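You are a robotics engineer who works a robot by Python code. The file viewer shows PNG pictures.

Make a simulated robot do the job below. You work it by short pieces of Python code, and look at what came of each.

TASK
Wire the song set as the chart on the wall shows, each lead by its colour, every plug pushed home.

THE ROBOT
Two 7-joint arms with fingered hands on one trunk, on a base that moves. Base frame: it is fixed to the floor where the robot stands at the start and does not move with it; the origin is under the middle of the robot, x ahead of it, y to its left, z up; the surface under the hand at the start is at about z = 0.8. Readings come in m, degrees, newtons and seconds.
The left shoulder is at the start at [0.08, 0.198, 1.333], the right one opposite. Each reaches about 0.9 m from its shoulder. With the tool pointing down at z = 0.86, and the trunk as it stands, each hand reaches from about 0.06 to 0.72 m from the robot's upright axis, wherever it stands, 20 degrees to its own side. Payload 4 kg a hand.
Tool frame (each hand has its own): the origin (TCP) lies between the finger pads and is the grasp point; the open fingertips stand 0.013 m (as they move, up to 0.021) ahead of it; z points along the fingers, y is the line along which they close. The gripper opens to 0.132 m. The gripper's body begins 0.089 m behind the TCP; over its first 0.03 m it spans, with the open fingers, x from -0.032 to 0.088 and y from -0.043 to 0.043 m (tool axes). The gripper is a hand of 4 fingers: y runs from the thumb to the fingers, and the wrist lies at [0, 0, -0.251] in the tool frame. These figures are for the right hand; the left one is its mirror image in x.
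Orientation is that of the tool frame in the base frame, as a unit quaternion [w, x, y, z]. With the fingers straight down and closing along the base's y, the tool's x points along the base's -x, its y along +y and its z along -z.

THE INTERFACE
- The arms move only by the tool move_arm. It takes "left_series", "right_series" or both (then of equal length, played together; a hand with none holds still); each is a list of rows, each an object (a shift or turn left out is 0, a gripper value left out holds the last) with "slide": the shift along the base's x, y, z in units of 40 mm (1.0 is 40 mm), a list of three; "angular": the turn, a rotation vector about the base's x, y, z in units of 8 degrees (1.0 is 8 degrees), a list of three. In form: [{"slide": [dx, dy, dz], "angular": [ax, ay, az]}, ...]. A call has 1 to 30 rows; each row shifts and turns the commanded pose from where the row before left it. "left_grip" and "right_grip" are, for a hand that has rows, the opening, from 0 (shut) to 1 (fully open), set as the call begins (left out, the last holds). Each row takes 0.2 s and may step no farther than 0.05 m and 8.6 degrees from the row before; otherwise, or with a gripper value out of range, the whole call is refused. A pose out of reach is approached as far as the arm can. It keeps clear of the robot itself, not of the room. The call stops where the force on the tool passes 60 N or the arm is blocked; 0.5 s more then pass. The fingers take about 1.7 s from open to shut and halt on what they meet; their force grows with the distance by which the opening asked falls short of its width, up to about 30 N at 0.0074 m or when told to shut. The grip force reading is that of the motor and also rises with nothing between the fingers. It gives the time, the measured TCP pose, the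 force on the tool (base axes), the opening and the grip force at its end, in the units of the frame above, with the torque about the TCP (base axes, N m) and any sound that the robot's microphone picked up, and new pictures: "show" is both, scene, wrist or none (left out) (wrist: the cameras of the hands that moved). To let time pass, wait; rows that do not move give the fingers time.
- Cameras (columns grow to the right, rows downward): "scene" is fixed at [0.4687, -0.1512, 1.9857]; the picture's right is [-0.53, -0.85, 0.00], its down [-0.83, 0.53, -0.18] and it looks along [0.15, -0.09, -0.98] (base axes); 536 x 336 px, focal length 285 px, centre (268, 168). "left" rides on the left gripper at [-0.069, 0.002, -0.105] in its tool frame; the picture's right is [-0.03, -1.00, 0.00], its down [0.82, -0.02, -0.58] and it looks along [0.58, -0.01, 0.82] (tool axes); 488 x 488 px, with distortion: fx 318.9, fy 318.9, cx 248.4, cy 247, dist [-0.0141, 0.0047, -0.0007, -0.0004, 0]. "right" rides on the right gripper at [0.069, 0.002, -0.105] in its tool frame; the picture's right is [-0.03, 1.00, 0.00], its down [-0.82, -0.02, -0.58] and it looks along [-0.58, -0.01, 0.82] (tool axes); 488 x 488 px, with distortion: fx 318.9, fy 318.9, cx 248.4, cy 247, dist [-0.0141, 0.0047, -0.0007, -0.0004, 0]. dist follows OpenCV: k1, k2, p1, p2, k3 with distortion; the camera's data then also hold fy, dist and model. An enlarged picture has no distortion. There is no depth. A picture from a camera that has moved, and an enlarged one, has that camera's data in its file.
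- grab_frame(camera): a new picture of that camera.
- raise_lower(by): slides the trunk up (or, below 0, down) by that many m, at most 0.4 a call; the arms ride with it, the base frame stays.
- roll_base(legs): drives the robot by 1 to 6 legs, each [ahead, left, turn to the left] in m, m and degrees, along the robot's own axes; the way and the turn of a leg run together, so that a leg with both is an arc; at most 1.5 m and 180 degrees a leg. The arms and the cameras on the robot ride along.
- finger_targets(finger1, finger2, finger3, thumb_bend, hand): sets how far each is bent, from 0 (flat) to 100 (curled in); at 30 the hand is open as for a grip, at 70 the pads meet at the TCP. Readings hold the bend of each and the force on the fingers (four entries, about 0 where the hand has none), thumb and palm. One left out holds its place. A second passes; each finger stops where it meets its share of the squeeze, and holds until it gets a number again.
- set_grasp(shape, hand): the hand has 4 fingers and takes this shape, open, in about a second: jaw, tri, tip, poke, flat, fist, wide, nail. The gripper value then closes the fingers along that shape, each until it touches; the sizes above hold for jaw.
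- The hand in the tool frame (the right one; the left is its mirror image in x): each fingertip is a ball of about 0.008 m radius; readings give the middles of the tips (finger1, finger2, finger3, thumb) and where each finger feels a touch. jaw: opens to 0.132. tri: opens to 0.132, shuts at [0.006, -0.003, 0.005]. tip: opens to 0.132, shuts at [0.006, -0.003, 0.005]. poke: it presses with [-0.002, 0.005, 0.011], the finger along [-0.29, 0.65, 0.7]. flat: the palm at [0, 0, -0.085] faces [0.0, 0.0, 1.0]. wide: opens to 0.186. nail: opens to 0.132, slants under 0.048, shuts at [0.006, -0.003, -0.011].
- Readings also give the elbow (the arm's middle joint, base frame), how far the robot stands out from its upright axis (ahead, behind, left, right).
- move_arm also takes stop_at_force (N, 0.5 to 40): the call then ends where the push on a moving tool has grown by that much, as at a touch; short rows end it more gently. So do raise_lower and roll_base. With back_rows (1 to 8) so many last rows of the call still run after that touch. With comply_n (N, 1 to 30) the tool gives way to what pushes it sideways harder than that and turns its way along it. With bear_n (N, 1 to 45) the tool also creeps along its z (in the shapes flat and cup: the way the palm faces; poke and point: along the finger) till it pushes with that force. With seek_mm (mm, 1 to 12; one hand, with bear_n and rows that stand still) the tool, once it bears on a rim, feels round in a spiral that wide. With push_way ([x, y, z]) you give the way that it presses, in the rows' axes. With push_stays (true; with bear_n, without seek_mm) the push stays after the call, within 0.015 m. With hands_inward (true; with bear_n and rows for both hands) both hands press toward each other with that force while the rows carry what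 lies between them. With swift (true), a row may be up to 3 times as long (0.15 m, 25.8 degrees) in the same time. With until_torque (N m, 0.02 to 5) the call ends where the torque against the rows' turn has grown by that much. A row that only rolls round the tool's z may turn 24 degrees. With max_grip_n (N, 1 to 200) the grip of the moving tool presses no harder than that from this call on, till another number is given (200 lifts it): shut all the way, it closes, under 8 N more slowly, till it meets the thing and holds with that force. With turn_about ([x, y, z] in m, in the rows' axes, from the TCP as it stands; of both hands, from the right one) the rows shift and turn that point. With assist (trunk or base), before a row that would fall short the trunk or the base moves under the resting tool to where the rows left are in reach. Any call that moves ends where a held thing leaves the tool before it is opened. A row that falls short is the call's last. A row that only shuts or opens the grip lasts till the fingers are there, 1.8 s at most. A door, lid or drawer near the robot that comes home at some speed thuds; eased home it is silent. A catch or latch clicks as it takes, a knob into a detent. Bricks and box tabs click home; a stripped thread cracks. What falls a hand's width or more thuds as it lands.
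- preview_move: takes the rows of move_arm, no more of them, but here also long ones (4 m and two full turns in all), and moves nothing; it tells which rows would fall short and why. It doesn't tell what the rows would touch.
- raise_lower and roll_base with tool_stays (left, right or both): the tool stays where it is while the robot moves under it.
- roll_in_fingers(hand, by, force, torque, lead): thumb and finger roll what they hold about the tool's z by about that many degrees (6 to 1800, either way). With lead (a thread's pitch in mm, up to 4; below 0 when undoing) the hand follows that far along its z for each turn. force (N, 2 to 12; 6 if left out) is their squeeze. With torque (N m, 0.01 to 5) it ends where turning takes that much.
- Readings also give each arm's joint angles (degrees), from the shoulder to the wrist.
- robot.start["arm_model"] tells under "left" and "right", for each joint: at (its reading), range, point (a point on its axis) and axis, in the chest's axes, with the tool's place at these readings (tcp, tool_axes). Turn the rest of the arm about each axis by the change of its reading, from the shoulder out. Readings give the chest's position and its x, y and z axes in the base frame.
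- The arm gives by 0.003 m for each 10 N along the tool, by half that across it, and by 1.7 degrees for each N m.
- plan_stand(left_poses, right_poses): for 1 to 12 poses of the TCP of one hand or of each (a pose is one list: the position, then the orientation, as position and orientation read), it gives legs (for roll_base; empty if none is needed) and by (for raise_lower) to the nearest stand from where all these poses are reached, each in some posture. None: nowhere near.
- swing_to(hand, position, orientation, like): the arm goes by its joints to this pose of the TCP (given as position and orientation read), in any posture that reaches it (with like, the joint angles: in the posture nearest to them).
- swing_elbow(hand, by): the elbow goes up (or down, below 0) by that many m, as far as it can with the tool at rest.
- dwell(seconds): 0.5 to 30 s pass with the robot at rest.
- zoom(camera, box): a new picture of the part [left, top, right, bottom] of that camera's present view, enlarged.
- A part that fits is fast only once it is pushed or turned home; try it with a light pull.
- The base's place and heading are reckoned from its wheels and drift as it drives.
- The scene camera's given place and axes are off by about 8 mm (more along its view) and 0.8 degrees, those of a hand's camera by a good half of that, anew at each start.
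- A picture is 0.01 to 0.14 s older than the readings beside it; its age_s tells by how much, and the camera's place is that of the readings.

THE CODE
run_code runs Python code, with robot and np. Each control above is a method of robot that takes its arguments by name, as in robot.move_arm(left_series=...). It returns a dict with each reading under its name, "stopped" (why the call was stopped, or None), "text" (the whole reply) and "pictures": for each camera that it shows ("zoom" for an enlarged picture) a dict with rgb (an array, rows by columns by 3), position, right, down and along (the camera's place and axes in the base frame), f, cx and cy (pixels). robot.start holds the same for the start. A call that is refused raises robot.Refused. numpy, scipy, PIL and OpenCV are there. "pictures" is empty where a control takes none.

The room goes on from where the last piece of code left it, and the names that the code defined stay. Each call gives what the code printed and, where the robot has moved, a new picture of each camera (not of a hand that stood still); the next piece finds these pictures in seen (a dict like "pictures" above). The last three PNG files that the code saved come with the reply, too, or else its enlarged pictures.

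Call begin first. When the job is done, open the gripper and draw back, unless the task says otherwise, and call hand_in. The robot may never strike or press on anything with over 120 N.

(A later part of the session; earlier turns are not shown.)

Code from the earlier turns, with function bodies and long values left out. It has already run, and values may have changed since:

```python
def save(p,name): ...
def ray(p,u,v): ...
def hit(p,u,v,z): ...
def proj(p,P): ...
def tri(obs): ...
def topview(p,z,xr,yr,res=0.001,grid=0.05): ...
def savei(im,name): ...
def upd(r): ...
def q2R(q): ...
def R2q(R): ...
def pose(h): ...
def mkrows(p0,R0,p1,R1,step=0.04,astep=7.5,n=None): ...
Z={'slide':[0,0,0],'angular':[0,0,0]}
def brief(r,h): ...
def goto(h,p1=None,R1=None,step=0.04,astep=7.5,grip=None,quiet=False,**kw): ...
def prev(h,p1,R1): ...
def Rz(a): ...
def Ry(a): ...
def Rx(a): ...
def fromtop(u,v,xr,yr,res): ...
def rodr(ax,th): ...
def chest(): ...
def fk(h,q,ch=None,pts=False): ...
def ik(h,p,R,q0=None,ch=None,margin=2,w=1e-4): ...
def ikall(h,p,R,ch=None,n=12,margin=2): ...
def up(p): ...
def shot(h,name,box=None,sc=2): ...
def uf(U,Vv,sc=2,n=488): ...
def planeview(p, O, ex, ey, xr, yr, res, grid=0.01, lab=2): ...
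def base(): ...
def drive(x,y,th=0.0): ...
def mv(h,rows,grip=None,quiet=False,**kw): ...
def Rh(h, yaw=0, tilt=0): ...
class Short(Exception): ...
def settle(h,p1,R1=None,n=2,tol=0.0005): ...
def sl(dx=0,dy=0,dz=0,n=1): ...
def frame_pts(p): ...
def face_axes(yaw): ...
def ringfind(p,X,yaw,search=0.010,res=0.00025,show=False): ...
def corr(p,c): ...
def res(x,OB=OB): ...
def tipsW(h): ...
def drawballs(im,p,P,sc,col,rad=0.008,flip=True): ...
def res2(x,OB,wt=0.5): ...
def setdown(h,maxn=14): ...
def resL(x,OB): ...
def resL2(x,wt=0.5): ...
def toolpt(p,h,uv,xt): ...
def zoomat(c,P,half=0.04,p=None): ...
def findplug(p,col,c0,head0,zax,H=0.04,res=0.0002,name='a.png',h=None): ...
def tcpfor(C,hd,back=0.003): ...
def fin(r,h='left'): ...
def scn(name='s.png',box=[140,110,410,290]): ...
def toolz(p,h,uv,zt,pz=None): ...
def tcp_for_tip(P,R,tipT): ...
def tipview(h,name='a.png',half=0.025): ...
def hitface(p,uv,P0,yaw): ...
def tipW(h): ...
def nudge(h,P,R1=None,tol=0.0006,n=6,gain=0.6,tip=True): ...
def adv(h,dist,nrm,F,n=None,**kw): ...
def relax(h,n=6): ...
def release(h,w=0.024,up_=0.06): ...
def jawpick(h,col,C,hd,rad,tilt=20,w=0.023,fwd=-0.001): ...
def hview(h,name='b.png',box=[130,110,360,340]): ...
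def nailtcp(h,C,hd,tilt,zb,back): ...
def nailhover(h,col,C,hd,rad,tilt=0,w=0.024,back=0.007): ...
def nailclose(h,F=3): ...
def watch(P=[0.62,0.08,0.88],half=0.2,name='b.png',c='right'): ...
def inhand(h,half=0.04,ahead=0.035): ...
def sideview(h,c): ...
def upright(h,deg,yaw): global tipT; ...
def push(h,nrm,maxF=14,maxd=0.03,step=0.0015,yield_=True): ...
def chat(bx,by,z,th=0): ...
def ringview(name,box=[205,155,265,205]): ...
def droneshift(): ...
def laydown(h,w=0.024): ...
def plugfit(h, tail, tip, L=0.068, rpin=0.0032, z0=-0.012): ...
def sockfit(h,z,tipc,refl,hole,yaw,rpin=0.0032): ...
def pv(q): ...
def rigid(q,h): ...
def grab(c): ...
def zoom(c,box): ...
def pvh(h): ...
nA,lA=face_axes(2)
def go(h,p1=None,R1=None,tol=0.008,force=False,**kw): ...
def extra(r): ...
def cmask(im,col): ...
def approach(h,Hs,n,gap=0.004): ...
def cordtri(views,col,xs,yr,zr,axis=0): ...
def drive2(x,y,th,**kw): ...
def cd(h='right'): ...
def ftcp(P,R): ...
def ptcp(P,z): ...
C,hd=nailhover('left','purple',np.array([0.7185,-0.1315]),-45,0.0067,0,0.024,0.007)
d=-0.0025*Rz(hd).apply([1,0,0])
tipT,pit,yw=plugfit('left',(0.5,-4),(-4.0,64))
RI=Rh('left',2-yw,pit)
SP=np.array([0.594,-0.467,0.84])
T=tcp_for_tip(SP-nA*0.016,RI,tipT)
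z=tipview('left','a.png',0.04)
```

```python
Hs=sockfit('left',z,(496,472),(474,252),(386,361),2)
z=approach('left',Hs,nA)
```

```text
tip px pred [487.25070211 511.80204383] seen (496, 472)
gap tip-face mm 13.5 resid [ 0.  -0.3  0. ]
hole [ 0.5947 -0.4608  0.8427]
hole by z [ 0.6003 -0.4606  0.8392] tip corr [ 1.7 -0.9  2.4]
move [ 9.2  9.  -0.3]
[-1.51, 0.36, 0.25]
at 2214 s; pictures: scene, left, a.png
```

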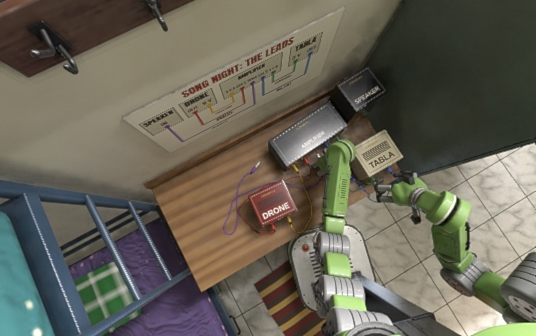

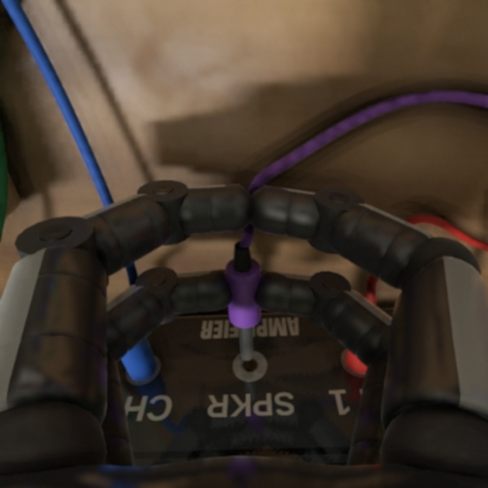

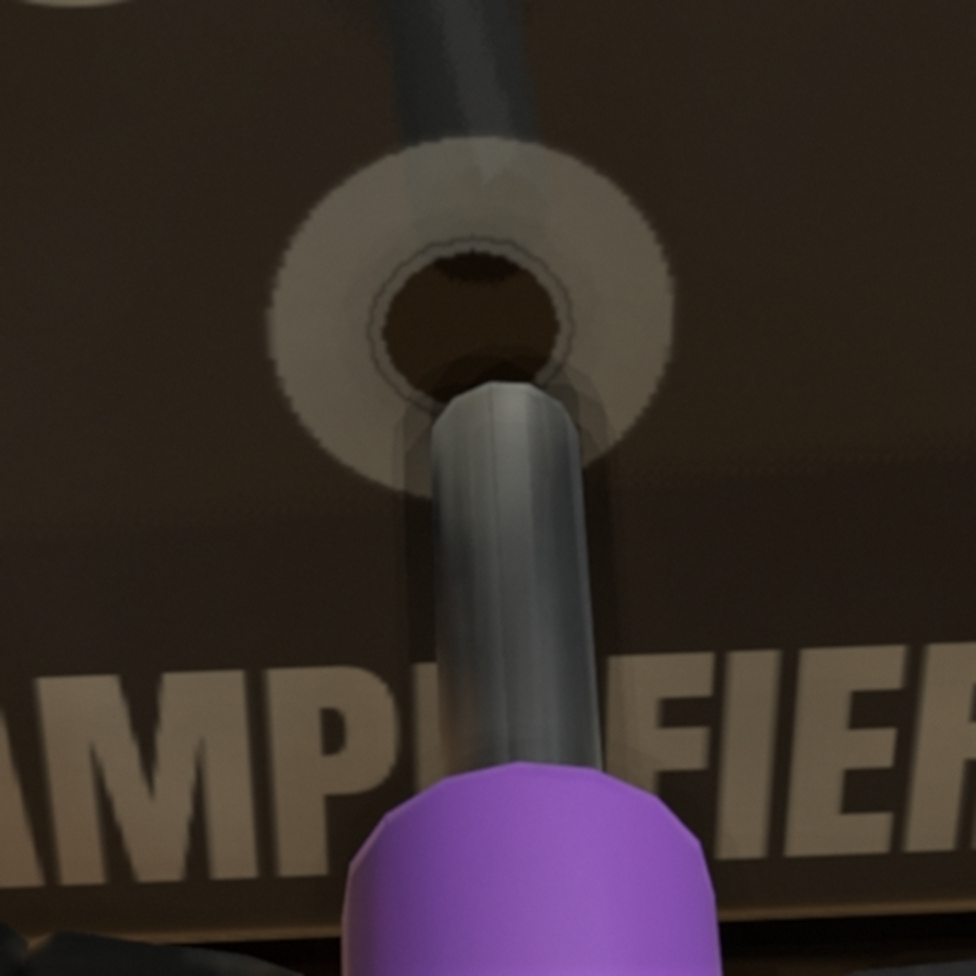

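```python
r=mv('left',sl(*(lA*0.00085+np.array([0,0,0.0002])))+[Z]*3); print(r['left_mean force'],r['left_finger forces'],r['left_touch'])
r=push('left',nA,maxF=9,maxd=0.018)
print(r['left_finger forces'],r['left_touch'])
z=tipview('left','a.png',0.03)
```

```text
left pos [ 0.5253 -0.4612  0.8288] F [-1.1, -1.2, -0.1] T [0.01, -0.02, -0.04] w 0.0016 gf 30.1 J [-22.0, 13.7, 13.5, 68.3, 140.5, 115.5, 88.9] stopped: None
[-1.09, -0.05, 0.12] [0.0, 26.0, 26.3, 0.1, 0.0, 0.0] [None, [0.0185, 0.0061, -0.0118], [0.0194, -0.0067, -0.0104], None]
  d 0.2 lat 1.4 z 0.2 [-1.39, 0.26, -0.61] other [0.0, -0.1, 0.6]
  d 1.8 lat 0.7 z -0.9 [-1.74, 0.11, 0.22] other [0.4, 0.3, 0.2]
  d 3.6 lat 0.5 z -0.7 [-1.44, 0.36, 0.24] other [0.2, -0.3, -0.3]
  d 5.6 lat 0.1 z -0.9 [-1.05, 0.87, -0.1] other [0.1, 0.7, 0.1]
  d 6.6 lat 0.5 z -0.5 [-1.21, 0.31, 0.23] other [-0.4, -0.1, -0.7]
  d 10.0 lat 0.2 z -0.2 [-1.11, 0.91, 0.13] other [-0.3, 1.3, -0.2]
  d 9.1 lat 0.7 z -1.3 [-1.42, -0.07, 0.03] other [-0.3, 0.0, -0.4]
  d 11.3 lat 1.0 z -0.4 [-0.74, 0.25, 0.11] other [-0.9, 0.3, -0.7]
  d 13.1 lat 0.3 z -1.6 [-1.47, 0.09, 0.12] other [0.7, -0.3, -0.3]
  d 14.2 lat 0.9 z -0.2 [-1.35, 0.08, -0.38] other [-0.3, 0.7, 0.0]
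  d 16.2 lat -0.1 z -0.1 [-2.22, 0.16, -0.49] other [-0.8, -0.1, -0.2]
  d 16.2 lat -0.1 z -1.6 [-3.8, 0.4, -0.21] other [0.4, -1.0, -0.2]
[0.0, 26.1, 26.6, 0.0, 0.1, 0.1] [None, [0.0182, 0.0065, -0.0109], [0.019, -0.0059, -0.0111], None]
at 2224 s; pictures: scene, left, a.png
```

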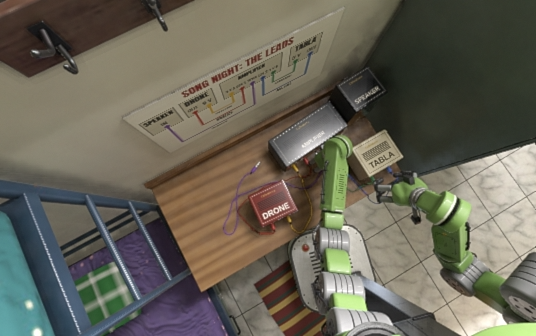

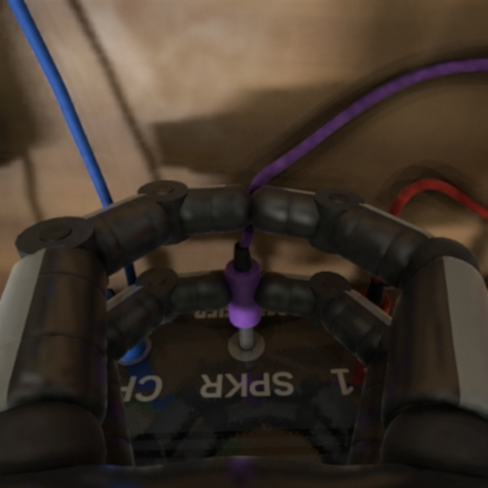

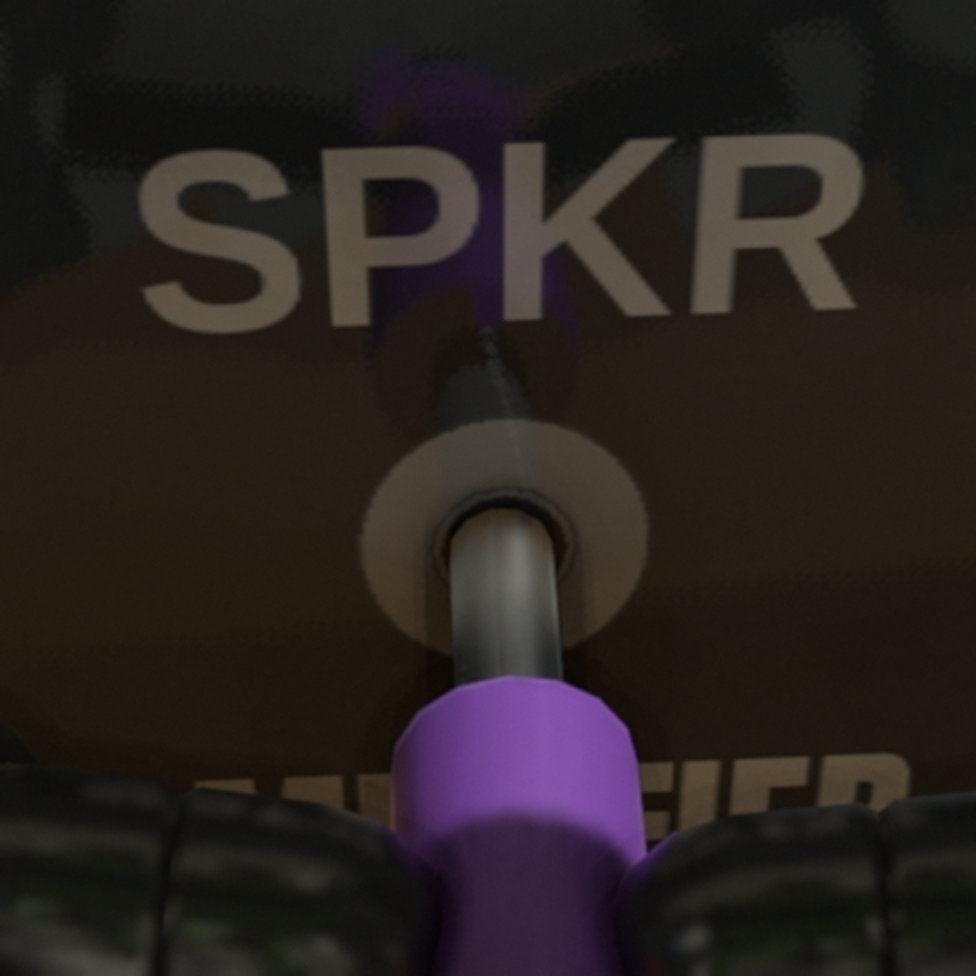

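```python
r=push('left',nA,maxF=16,maxd=0.03)
print(r['left_finger forces'],r['left_touch'])
z=tipview('left','a.png',0.04)
```

```text
d 0.1 lat 0.5 z 0.2 [-5.3, -0.69, -0.13] other [0.4, 0.0, 0.4]
  d 2.5 lat 0.5 z -0.6 [-7.25, -0.19, 0.79] other [-1.1, -0.3, -0.7]
  d 2.3 lat 0.2 z 0.7 [-9.66, -0.47, 0.87] other [0.4, 0.4, 0.3]
  d 2.7 lat 0.2 z 0.7 [-10.61, -0.4, 1.54] other [-0.5, 0.5, -0.5]
  d 6.8 lat -0.8 z -0.0 [-8.72, -0.8, 1.36] other [0.6, 0.4, -0.5]
  d 8.3 lat 0.0 z 0.3 [-8.08, -1.07, 1.66] other [0.4, -0.1, 0.2]
  d 8.5 lat -0.2 z 0.5 [-8.87, -1.35, 1.42] other [-0.1, 0.8, 0.3]
  d 9.0 lat 0.5 z 0.3 [-12.67, -1.61, 1.45] other [0.5, -0.5, -0.4]
  d 9.4 lat 0.9 z 0.7 [-13.55, -1.17, 1.84] other [-0.7, 0.9, 1.0]
  d 11.0 lat 0.6 z 1.4 [-13.51, -0.87, 0.93] other [-0.3, -0.5, 0.2]
  d 11.3 lat 0.5 z 1.1 [-14.66, -1.07, 1.75] other [-0.7, 0.5, 0.2]
  d 15.3 lat 0.5 z 1.3 [-10.87, -1.04, 0.69] other [0.0, -0.9, -0.6]
  d 16.8 lat 0.6 z 0.6 [-10.68, 0.1, 1.45] other [0.5, -0.3, -0.3]
  d 18.0 lat 0.4 z 1.1 [-9.64, -0.3, 0.74] other [0.0, -0.2, 0.8]
   !! heard: snap
  d 19.7 lat 0.3 z 1.5 [-9.99, -1.38, 0.73] other [0.1, 0.3, 0.7]
  d 21.4 lat 0.5 z 2.1 [-10.85, -0.97, 1.03] other [0.3, 0.5, -0.1]
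  d 21.6 lat 0.5 z 2.0 [-13.9, -1.74, 1.61] other [0.3, 0.8, 0.3]
  d 21.7 lat 0.4 z 1.9 [-15.65, -0.54, 2.23] other [-0.4, -0.3, -0.4]
  d 21.9 lat 0.5 z 1.9 [-18.05, -0.62, 1.05] other [0.1, 0.1, 0.0]
[0.0, 28.0, 28.2, 0.0, 0.0, 0.0] [None, [0.0187, 0.0073, -0.0112], [0.0201, -0.0068, -0.0112], None]
at 2238 s; pictures: scene, left, a.png
```

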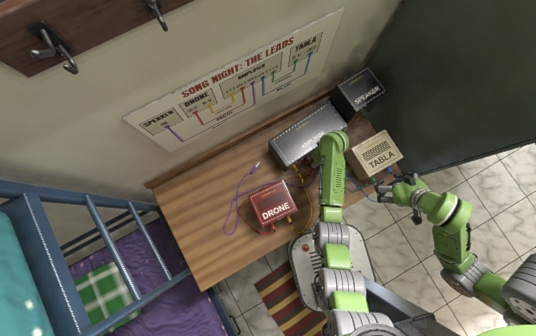

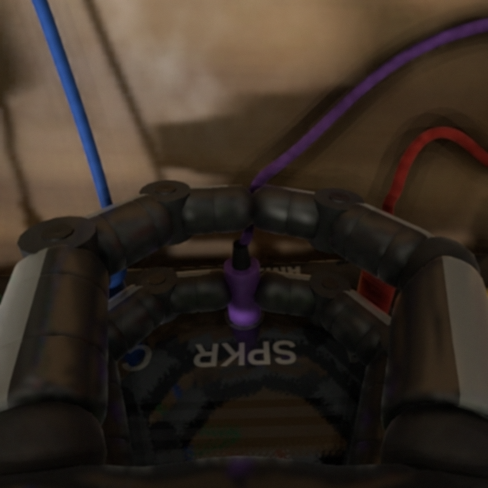

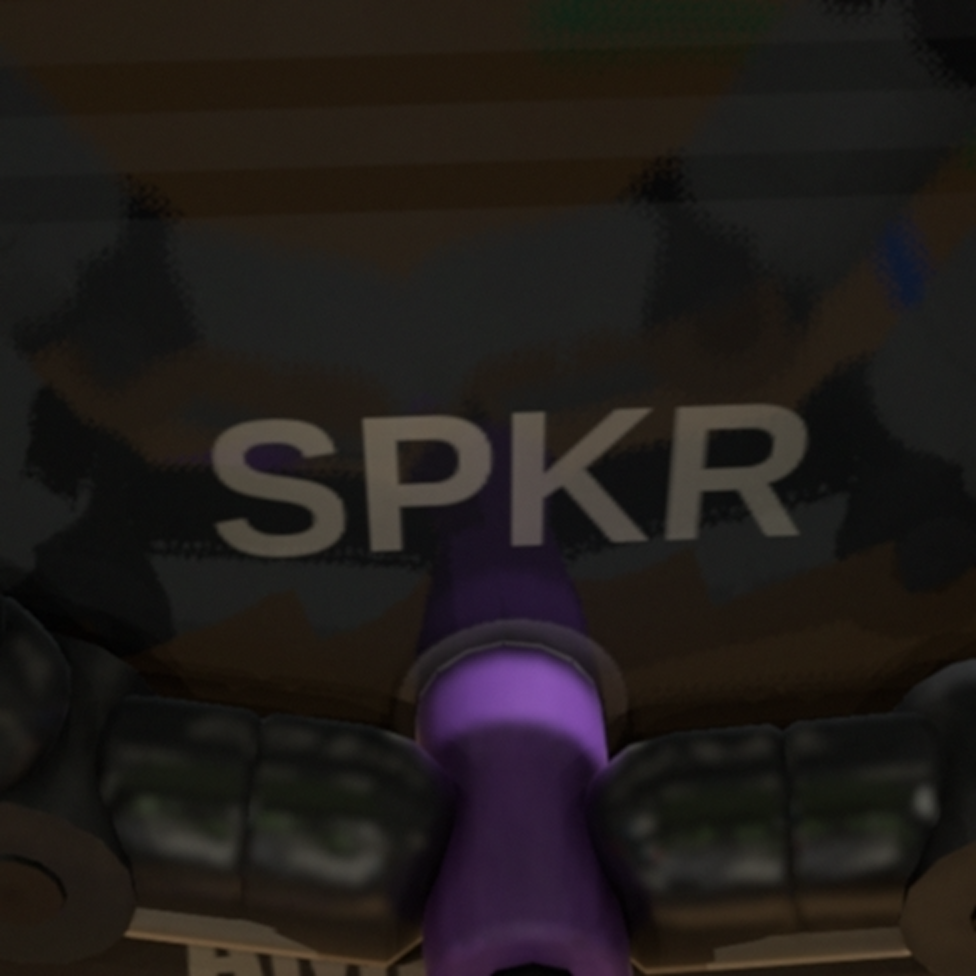

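```python
release('left',0.017,0.10)
hview('left','a.png',[60,60,440,440])
go('left',[0.42,-0.40,1.04],Rh('left',0,5),grip=1.0,step=0.015)
mv('left',[Z]*5,quiet=True)
pl=grab('left')
savei(topview(pl,0.803,(0.32,0.62),(-0.60,-0.22),0.0004,0.05),'b.png')
scn('s.png',[200,100,420,260])
```

```text
relax [ 0.6265 -0.4581  0.8418] [-11.97, -1.29, 0.37]
  relax [ 0.6247 -0.4575  0.8421] [-5.44, -0.92, -1.22]
  relax [ 0.6247 -0.4575  0.8421] [-2.82, -0.15, -0.1]
  left pos [ 0.5623 -0.4594  0.8296] F [0.5, 0.0, 0.0] T [0.01, 0.0, 0.02] w 0.0176 gf 0.0 J [-19.1, 20.6, 11.1, 61.3, 142.2, 112.1, 87.9] stopped: None
   mean [-0.78, 0.2, 0.26] ff [0.0, 0.0, 0.0, 0.0, 0.1, 0.0] tips [[-0.018, 0.0166, -0.0112], [0.0177, 0.0176, -0.0103], [0.0181, -0.0157, -0.011], [-0.018, -0.0167, -0.0095]]
  left pos [ 0.562  -0.4599  0.8478] F [0.1, 0.4, 0.2] T [0.03, 0.0, 0.03] w 0.0176 gf 0.1 J [-19.1, 19.3, 13.7, 63.4, 139.7, 116.9, 85.4] stopped: None
  left pos [ 0.5636 -0.4605  0.9296] F [0.4, -0.1, 0.9] T [0.03, 0.0, -0.03] w 0.0176 gf 0.1 J [-19.0, 17.1, 23.7, 69.1, 125.2, 139.5, 70.6] stopped: None
  left pos [ 0.4206 -0.399   1.0413] F [-0.2, -0.2, -0.3] T [-0.02, 0.01, 0.03] w 0.1318 gf 0.1 J [-27.0, -34.7, 79.1, 77.2, 100.7, 165.0, 57.5] stopped: None
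   err mm [0.6 1.  1.3] deg 0.32
at 2249 s; pictures: scene, left, a.png, b.png, s.png
```

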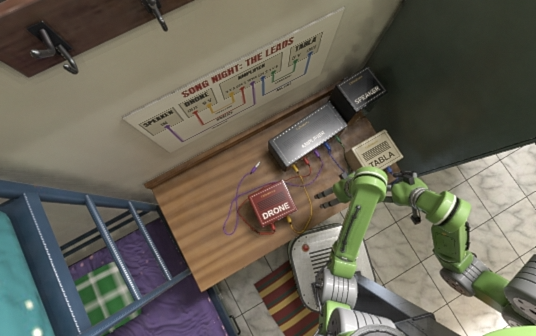

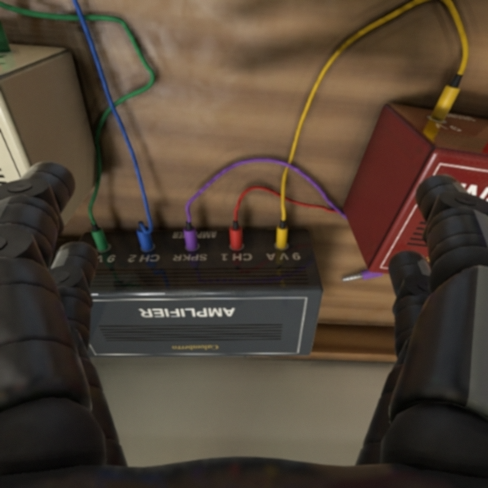

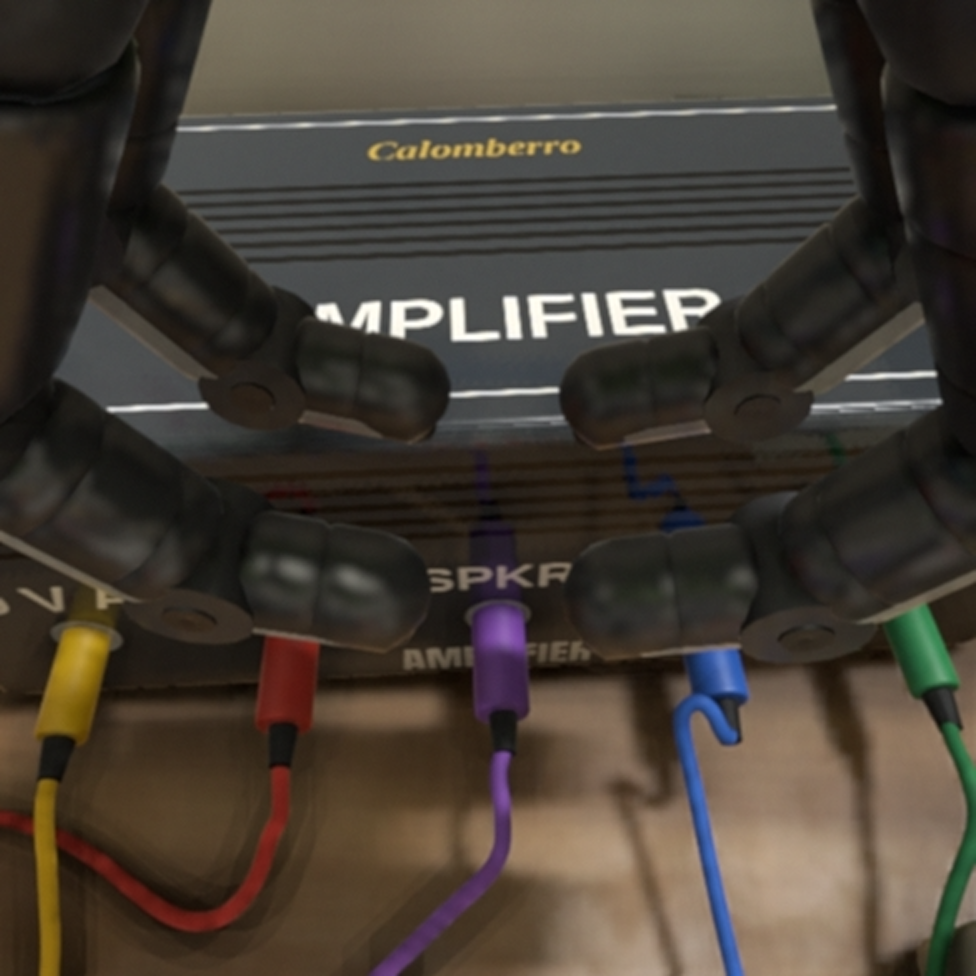

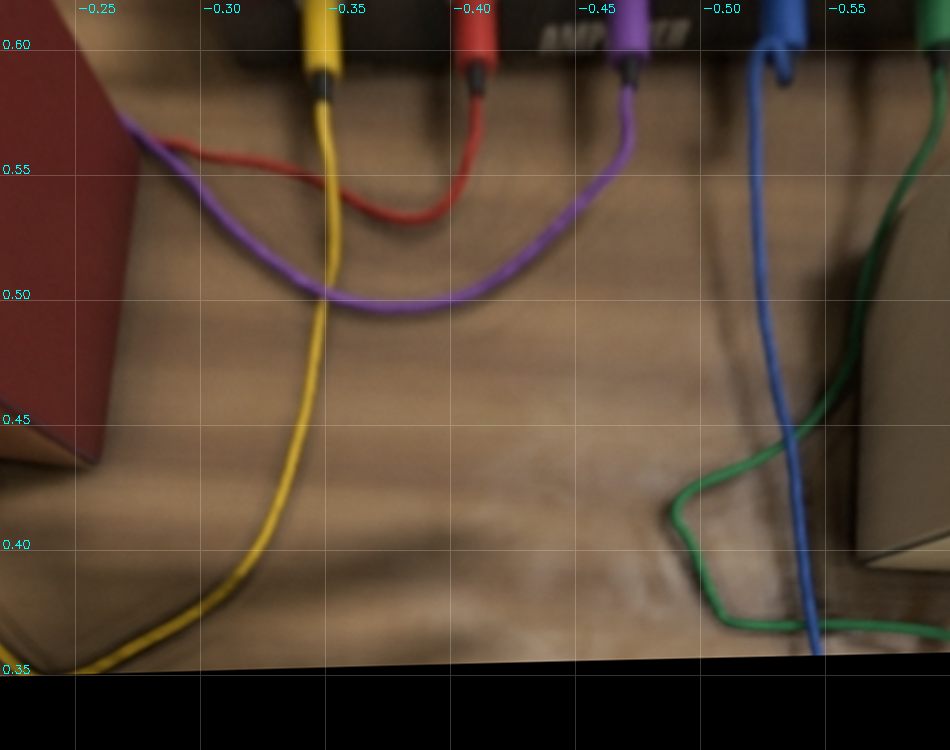

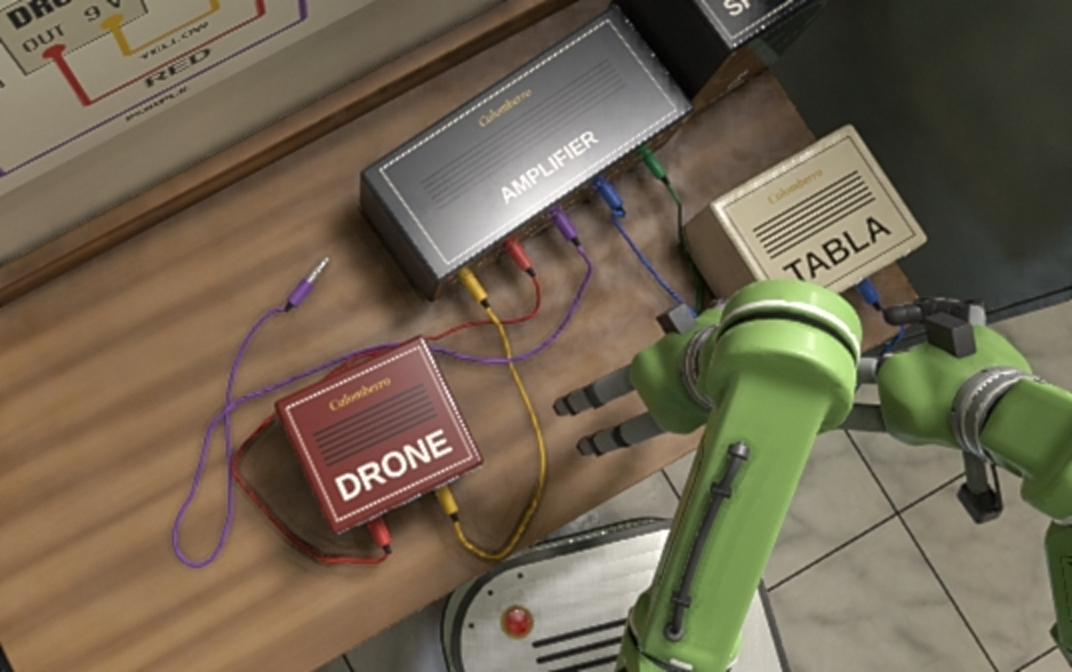

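```python
go('left',[0.50,-0.36,1.04],Rh('left',-10,10),grip=0.024/0.132,step=0.02)
go('left',[0.62,-0.20,1.0],Rh('left',-60,0),step=0.02)
go('left',[0.645,-0.16,0.96],Rh('left',-70,0),step=0.02)
z=watch([0.666,-0.205,0.807],0.07,'a.png','left')
pl=grab('left')
savei(topview(pl,0.805,(0.52,0.76),(-0.32,-0.04),0.0004,0.02),'b.png')
```

```text
left pos [ 0.4991 -0.3599  1.0398] F [0.0, -0.3, -0.4] T [-0.01, 0.01, 0.01] w 0.0268 gf 7.0 J [-14.4, -25.9, 69.0, 81.1, 112.1, 152.3, 45.9] stopped: None
   err mm [-0.9  0.1 -0.2] deg 0.47
  left pos [ 0.6192 -0.2004  0.9995] F [0.0, -0.7, 0.3] T [0.03, 0.01, 0.0] w 0.0222 gf 0.1 J [13.8, -4.4, 68.4, 45.1, 125.8, 140.2, -20.2] stopped: None
   err mm [-0.8 -0.4 -0.5] deg 0.19
  left pos [ 0.6459 -0.16    0.9591] F [-0.4, 0.3, -0.2] T [0.02, 0.0, 0.02] w 0.0222 gf 0.1 J [18.9, 2.9, 58.4, 42.4, 132.7, 130.5, -28.5] stopped: None
   err mm [ 0.9  0.  -0.9] deg 0.16
at 2255 s; pictures: scene, left, a.png, b.png
```

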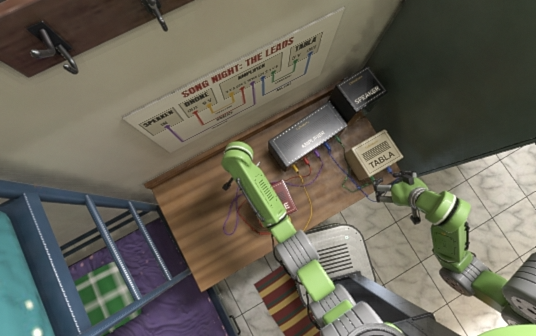

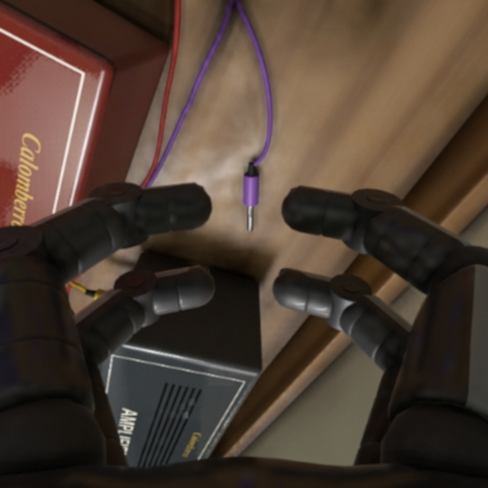

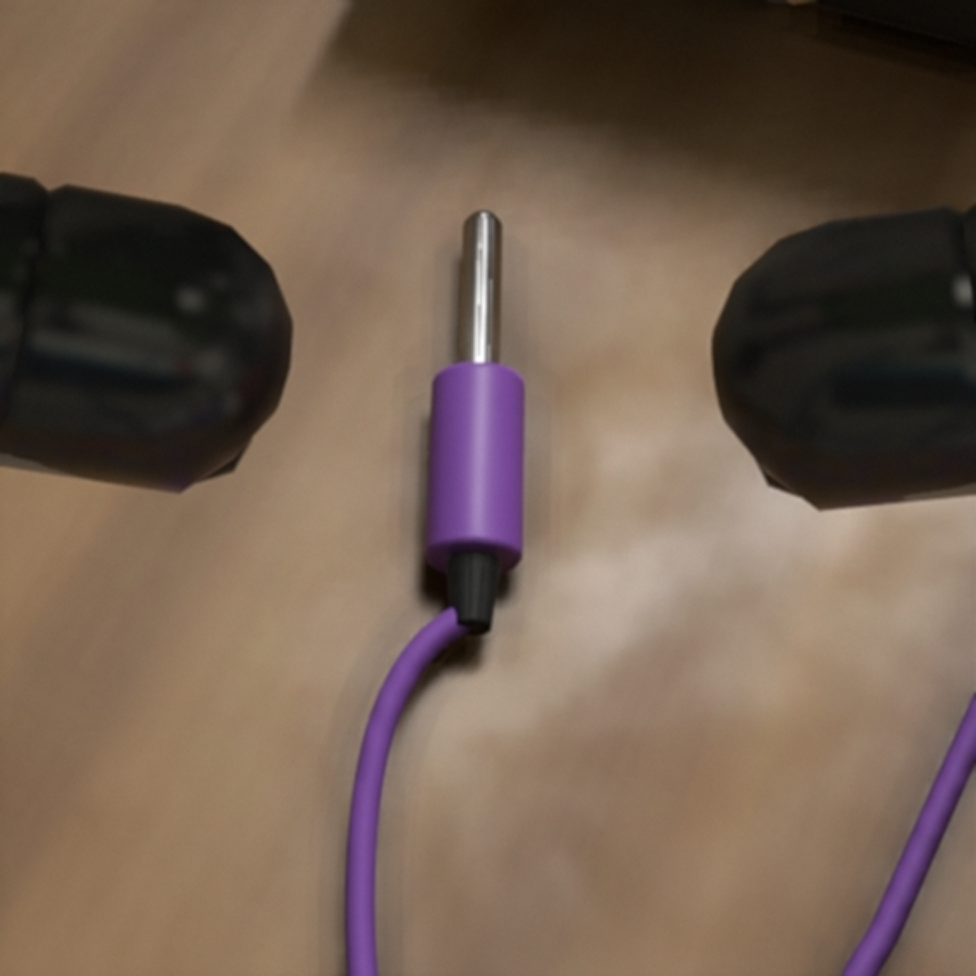

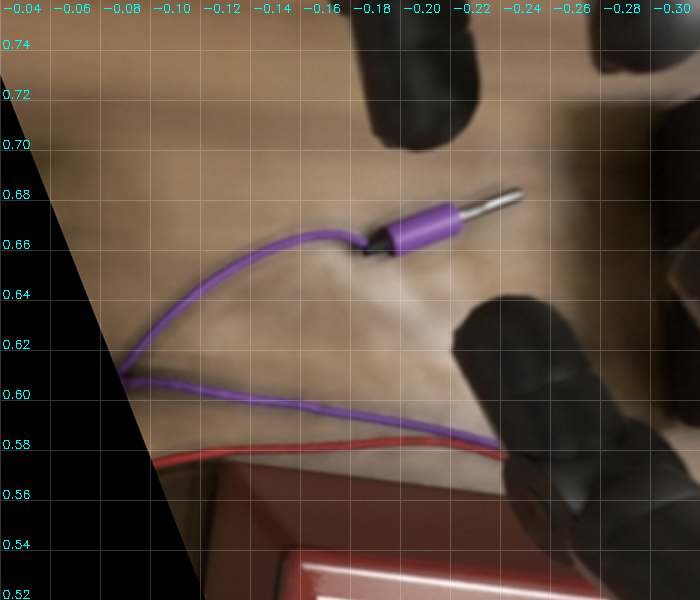

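```python
C,hd=nailhover('left','purple',np.array([0.668,-0.210]),-70,0.0067,0,0.032,0.008)
print(C,hd)
```

```text
plug centre [ 0.6717 -0.2114  0.8077] heading -70.0 len 29.6 width 13.2
  nudged [ 0.6621 -0.1872  0.8141] err [-0.7 -0.2  0.1] ang 0.28 n 3 F [-0.2, 0.0, 0.1]
[ 0.67170833 -0.21141714  0.8077    ] -70.00000002695185
at 2262 s; pictures: scene, left, a.png, b.png
```

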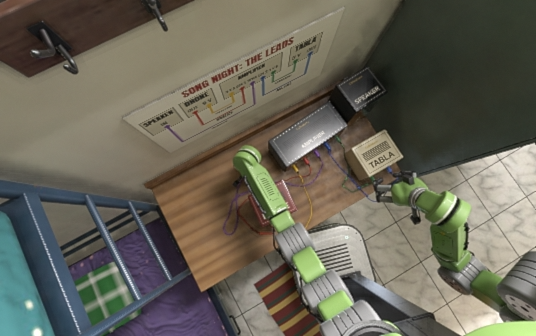

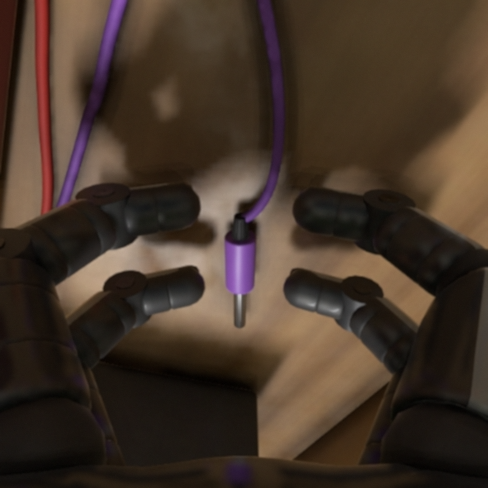

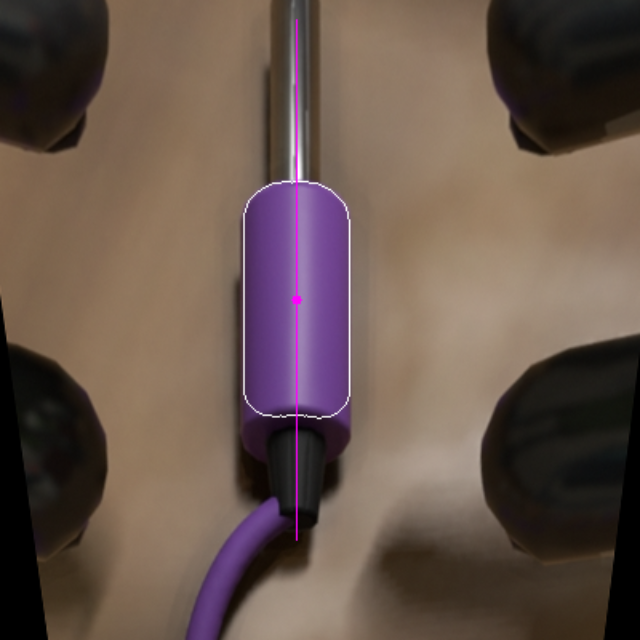

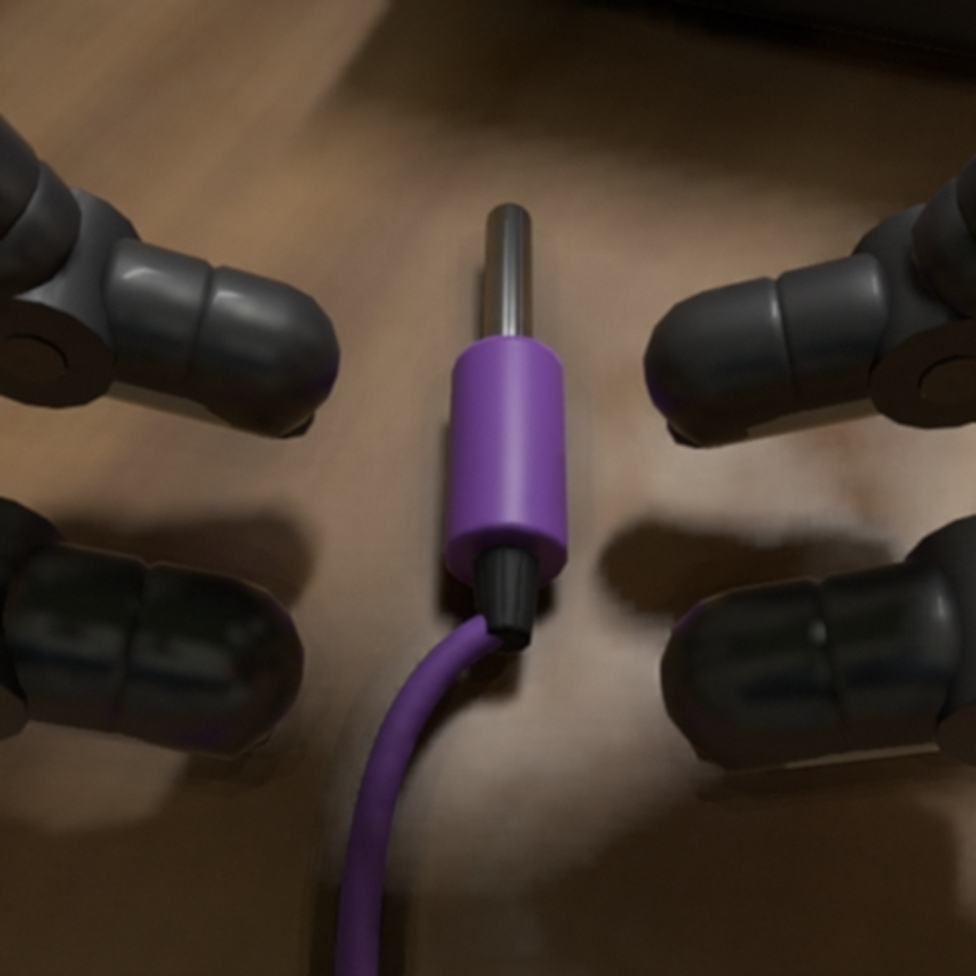

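```python
d=Rz(hd).apply([-0.002,-0.001,0])
mv('left',sl(*d)+[Z]*2,quiet=True)
nailclose('left',3)
inhand('left')
```

```text
!! stopped in row 10 (left hand): the force on the tool changed by as much as was asked; the commanded pose now lies on the row's line, as far along as the tool got
  left pos [ 0.6607 -0.1859  0.7966] F [-1.4, -0.4, 3.5] T [0.0, 0.02, 0.0] w 0.0317 gf 0.1 J [15.8, 18.3, 24.7, 40.6, 149.0, 100.2, -8.9] stopped: None
   mean [-0.25, -0.27, 2.65] ff [0.9, 1.2, 0.7, 0.0, 0.5, 0.1] tips [[-0.0176, 0.0241, -0.0115], [0.0178, 0.0239, -0.0116], [0.0181, -0.0241, -0.0117], [-0.0186, -0.0237, -0.011]]
   mean [0.01, -0.04, 3.19] ff [1.2, 3.8, 3.3, 0.0, 0.7, 0.1] tips [[-0.0179, 0.0054, -0.011], [0.0181, 0.0133, -0.0111], [0.0182, -0.0116, -0.012], [-0.0188, -0.0093, -0.011]]
  left pos [ 0.6607 -0.1858  0.7973] F [1.0, 0.8, 2.6] T [0.07, 0.0, 0.01] w 0.003 gf 30.0 J [15.7, 18.1, 24.7, 40.8, 148.8, 100.2, -8.8] stopped: None
   mean [-0.03, 0.33, 3.03] ff [0.7, 25.2, 24.5, 0.0, 2.1, 0.0] tips [[-0.0179, 0.0054, -0.011], [0.0181, 0.0125, -0.0122], [0.0181, -0.0096, -0.0129], [-0.0182, -0.0082, -0.0112]]
  left pos [ 0.662  -0.1857  0.8112] F [-0.7, 0.5, 0.5] T [0.01, -0.02, 0.0] w 0.0029 gf 29.9 J [15.8, 16.5, 27.4, 42.3, 147.3, 103.7, -10.5] stopped: None
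   mean [0.41, -0.08, -0.15] ff [0.0, 25.2, 24.6, 0.0, 0.1, 0.0] tips [[-0.0179, 0.0054, -0.011], [0.0181, 0.0125, -0.0122], [0.0181, -0.0096, -0.0129], [-0.0182, -0.0082, -0.0112]]
at 2272 s; pictures: scene, left, a.png, b.png
```

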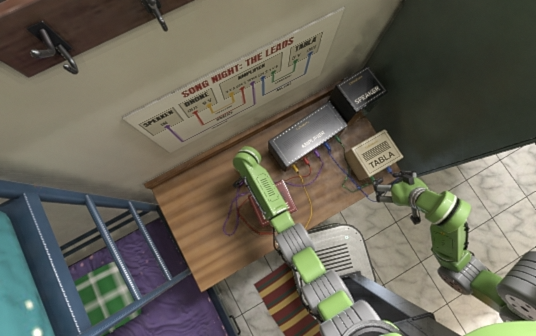

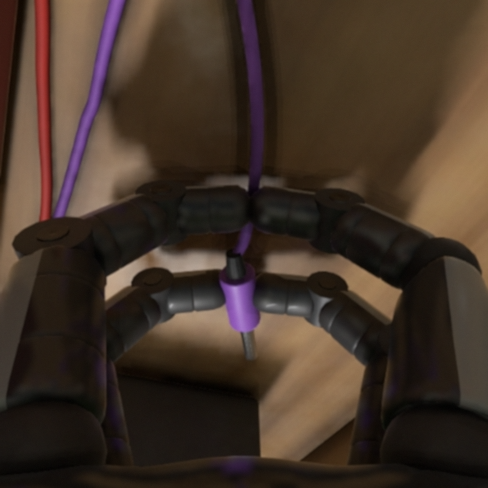

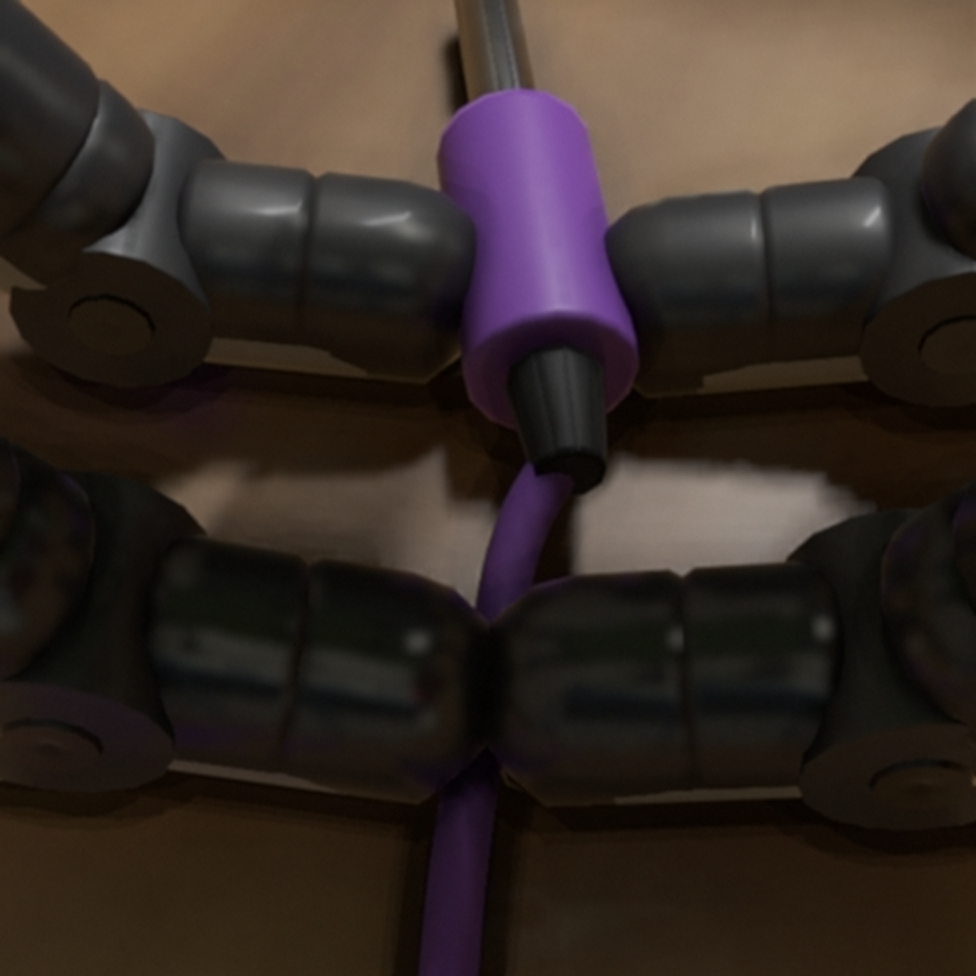

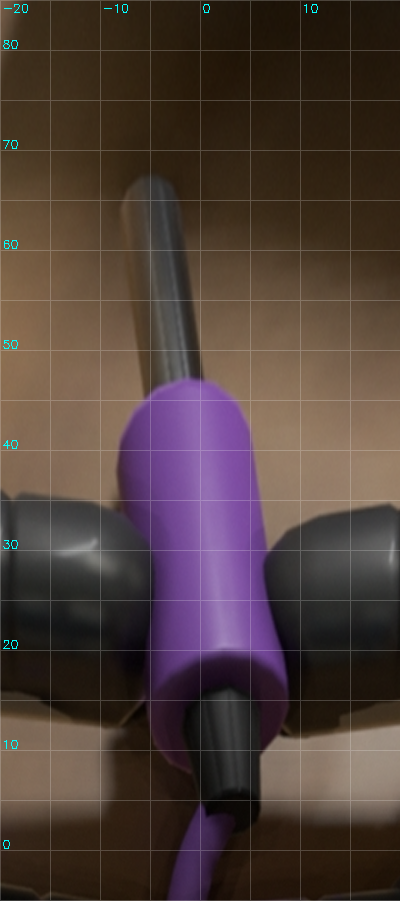

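```python
for P,y,t in [([0.665,-0.15,1.0],-60,0),([0.66,-0.10,1.15],-40,28),([0.65,-0.05,1.30],-20,50),([0.64,-0.02,1.42],-10,65),([0.64,0.0,1.52],-5,76)]:
    q,e,a=ik('left',np.array(P),Rh('left',y,t)); print(P,q.round(0),round(e,4),round(a,1))
go('left',[0.665,-0.16,0.92],Rh('left',-65,0),step=0.01,stop_at_force=3)
go('left',[0.665,-0.14,1.0],Rh('left',-55,5),step=0.01,stop_at_force=3)
scn('a.png',[190,130,350,260])
go('left',[0.66,-0.10,1.13],Rh('left',-40,28),step=0.01,stop_at_force=3)
scn('s.png',[170,130,350,260])
```

```text
[0.665, -0.15, 1.0] [ 20.  10.  62.  36. 128. 138. -25.] 0.0 0.0
[0.66, -0.1, 1.15] [ 37.   1.  74.  55. 145. 149. -17.] 0.0 0.0
[0.65, -0.05, 1.3] [ 49.   8.  67.  80. 161. 147.  10.] 0.0 0.0
[0.64, -0.02, 1.42] [ 55.  40.  28. 111. 162. 154.  25.] 0.0 0.0
[0.64, 0.0, 1.52] [ 56.  74. -12. 131. 162. 151.  36.] 0.002 1.7
  left pos [ 0.6643 -0.1603  0.919 ] F [0.0, -0.2, 1.0] T [0.0, 0.01, -0.01] w 0.0026 gf 29.7 J [18.6, 11.1, 44.4, 46.2, 134.7, 127.0, -21.4] stopped: None
   err mm [-0.7 -0.3 -1. ] deg 0.36
  left pos [ 0.665  -0.1393  1.0015] F [0.6, 0.0, -0.7] T [-0.02, -0.02, 0.03] w 0.0026 gf 29.9 J [23.4, 8.4, 56.0, 47.8, 129.7, 141.4, -24.2] stopped: None
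   err mm [0.  0.7 1.5] deg 0.15
  left pos [ 0.6597 -0.1003  1.1307] F [-0.2, 0.4, 0.4] T [0.0, 0.0, 0.01] w 0.0026 gf 30.1 J [37.6, 2.3, 64.8, 64.8, 143.6, 151.6, -18.2] stopped: None
   err mm [-0.3 -0.3  0.7] deg 0.35
at 2287 s; pictures: scene, left, a.png, s.png
```

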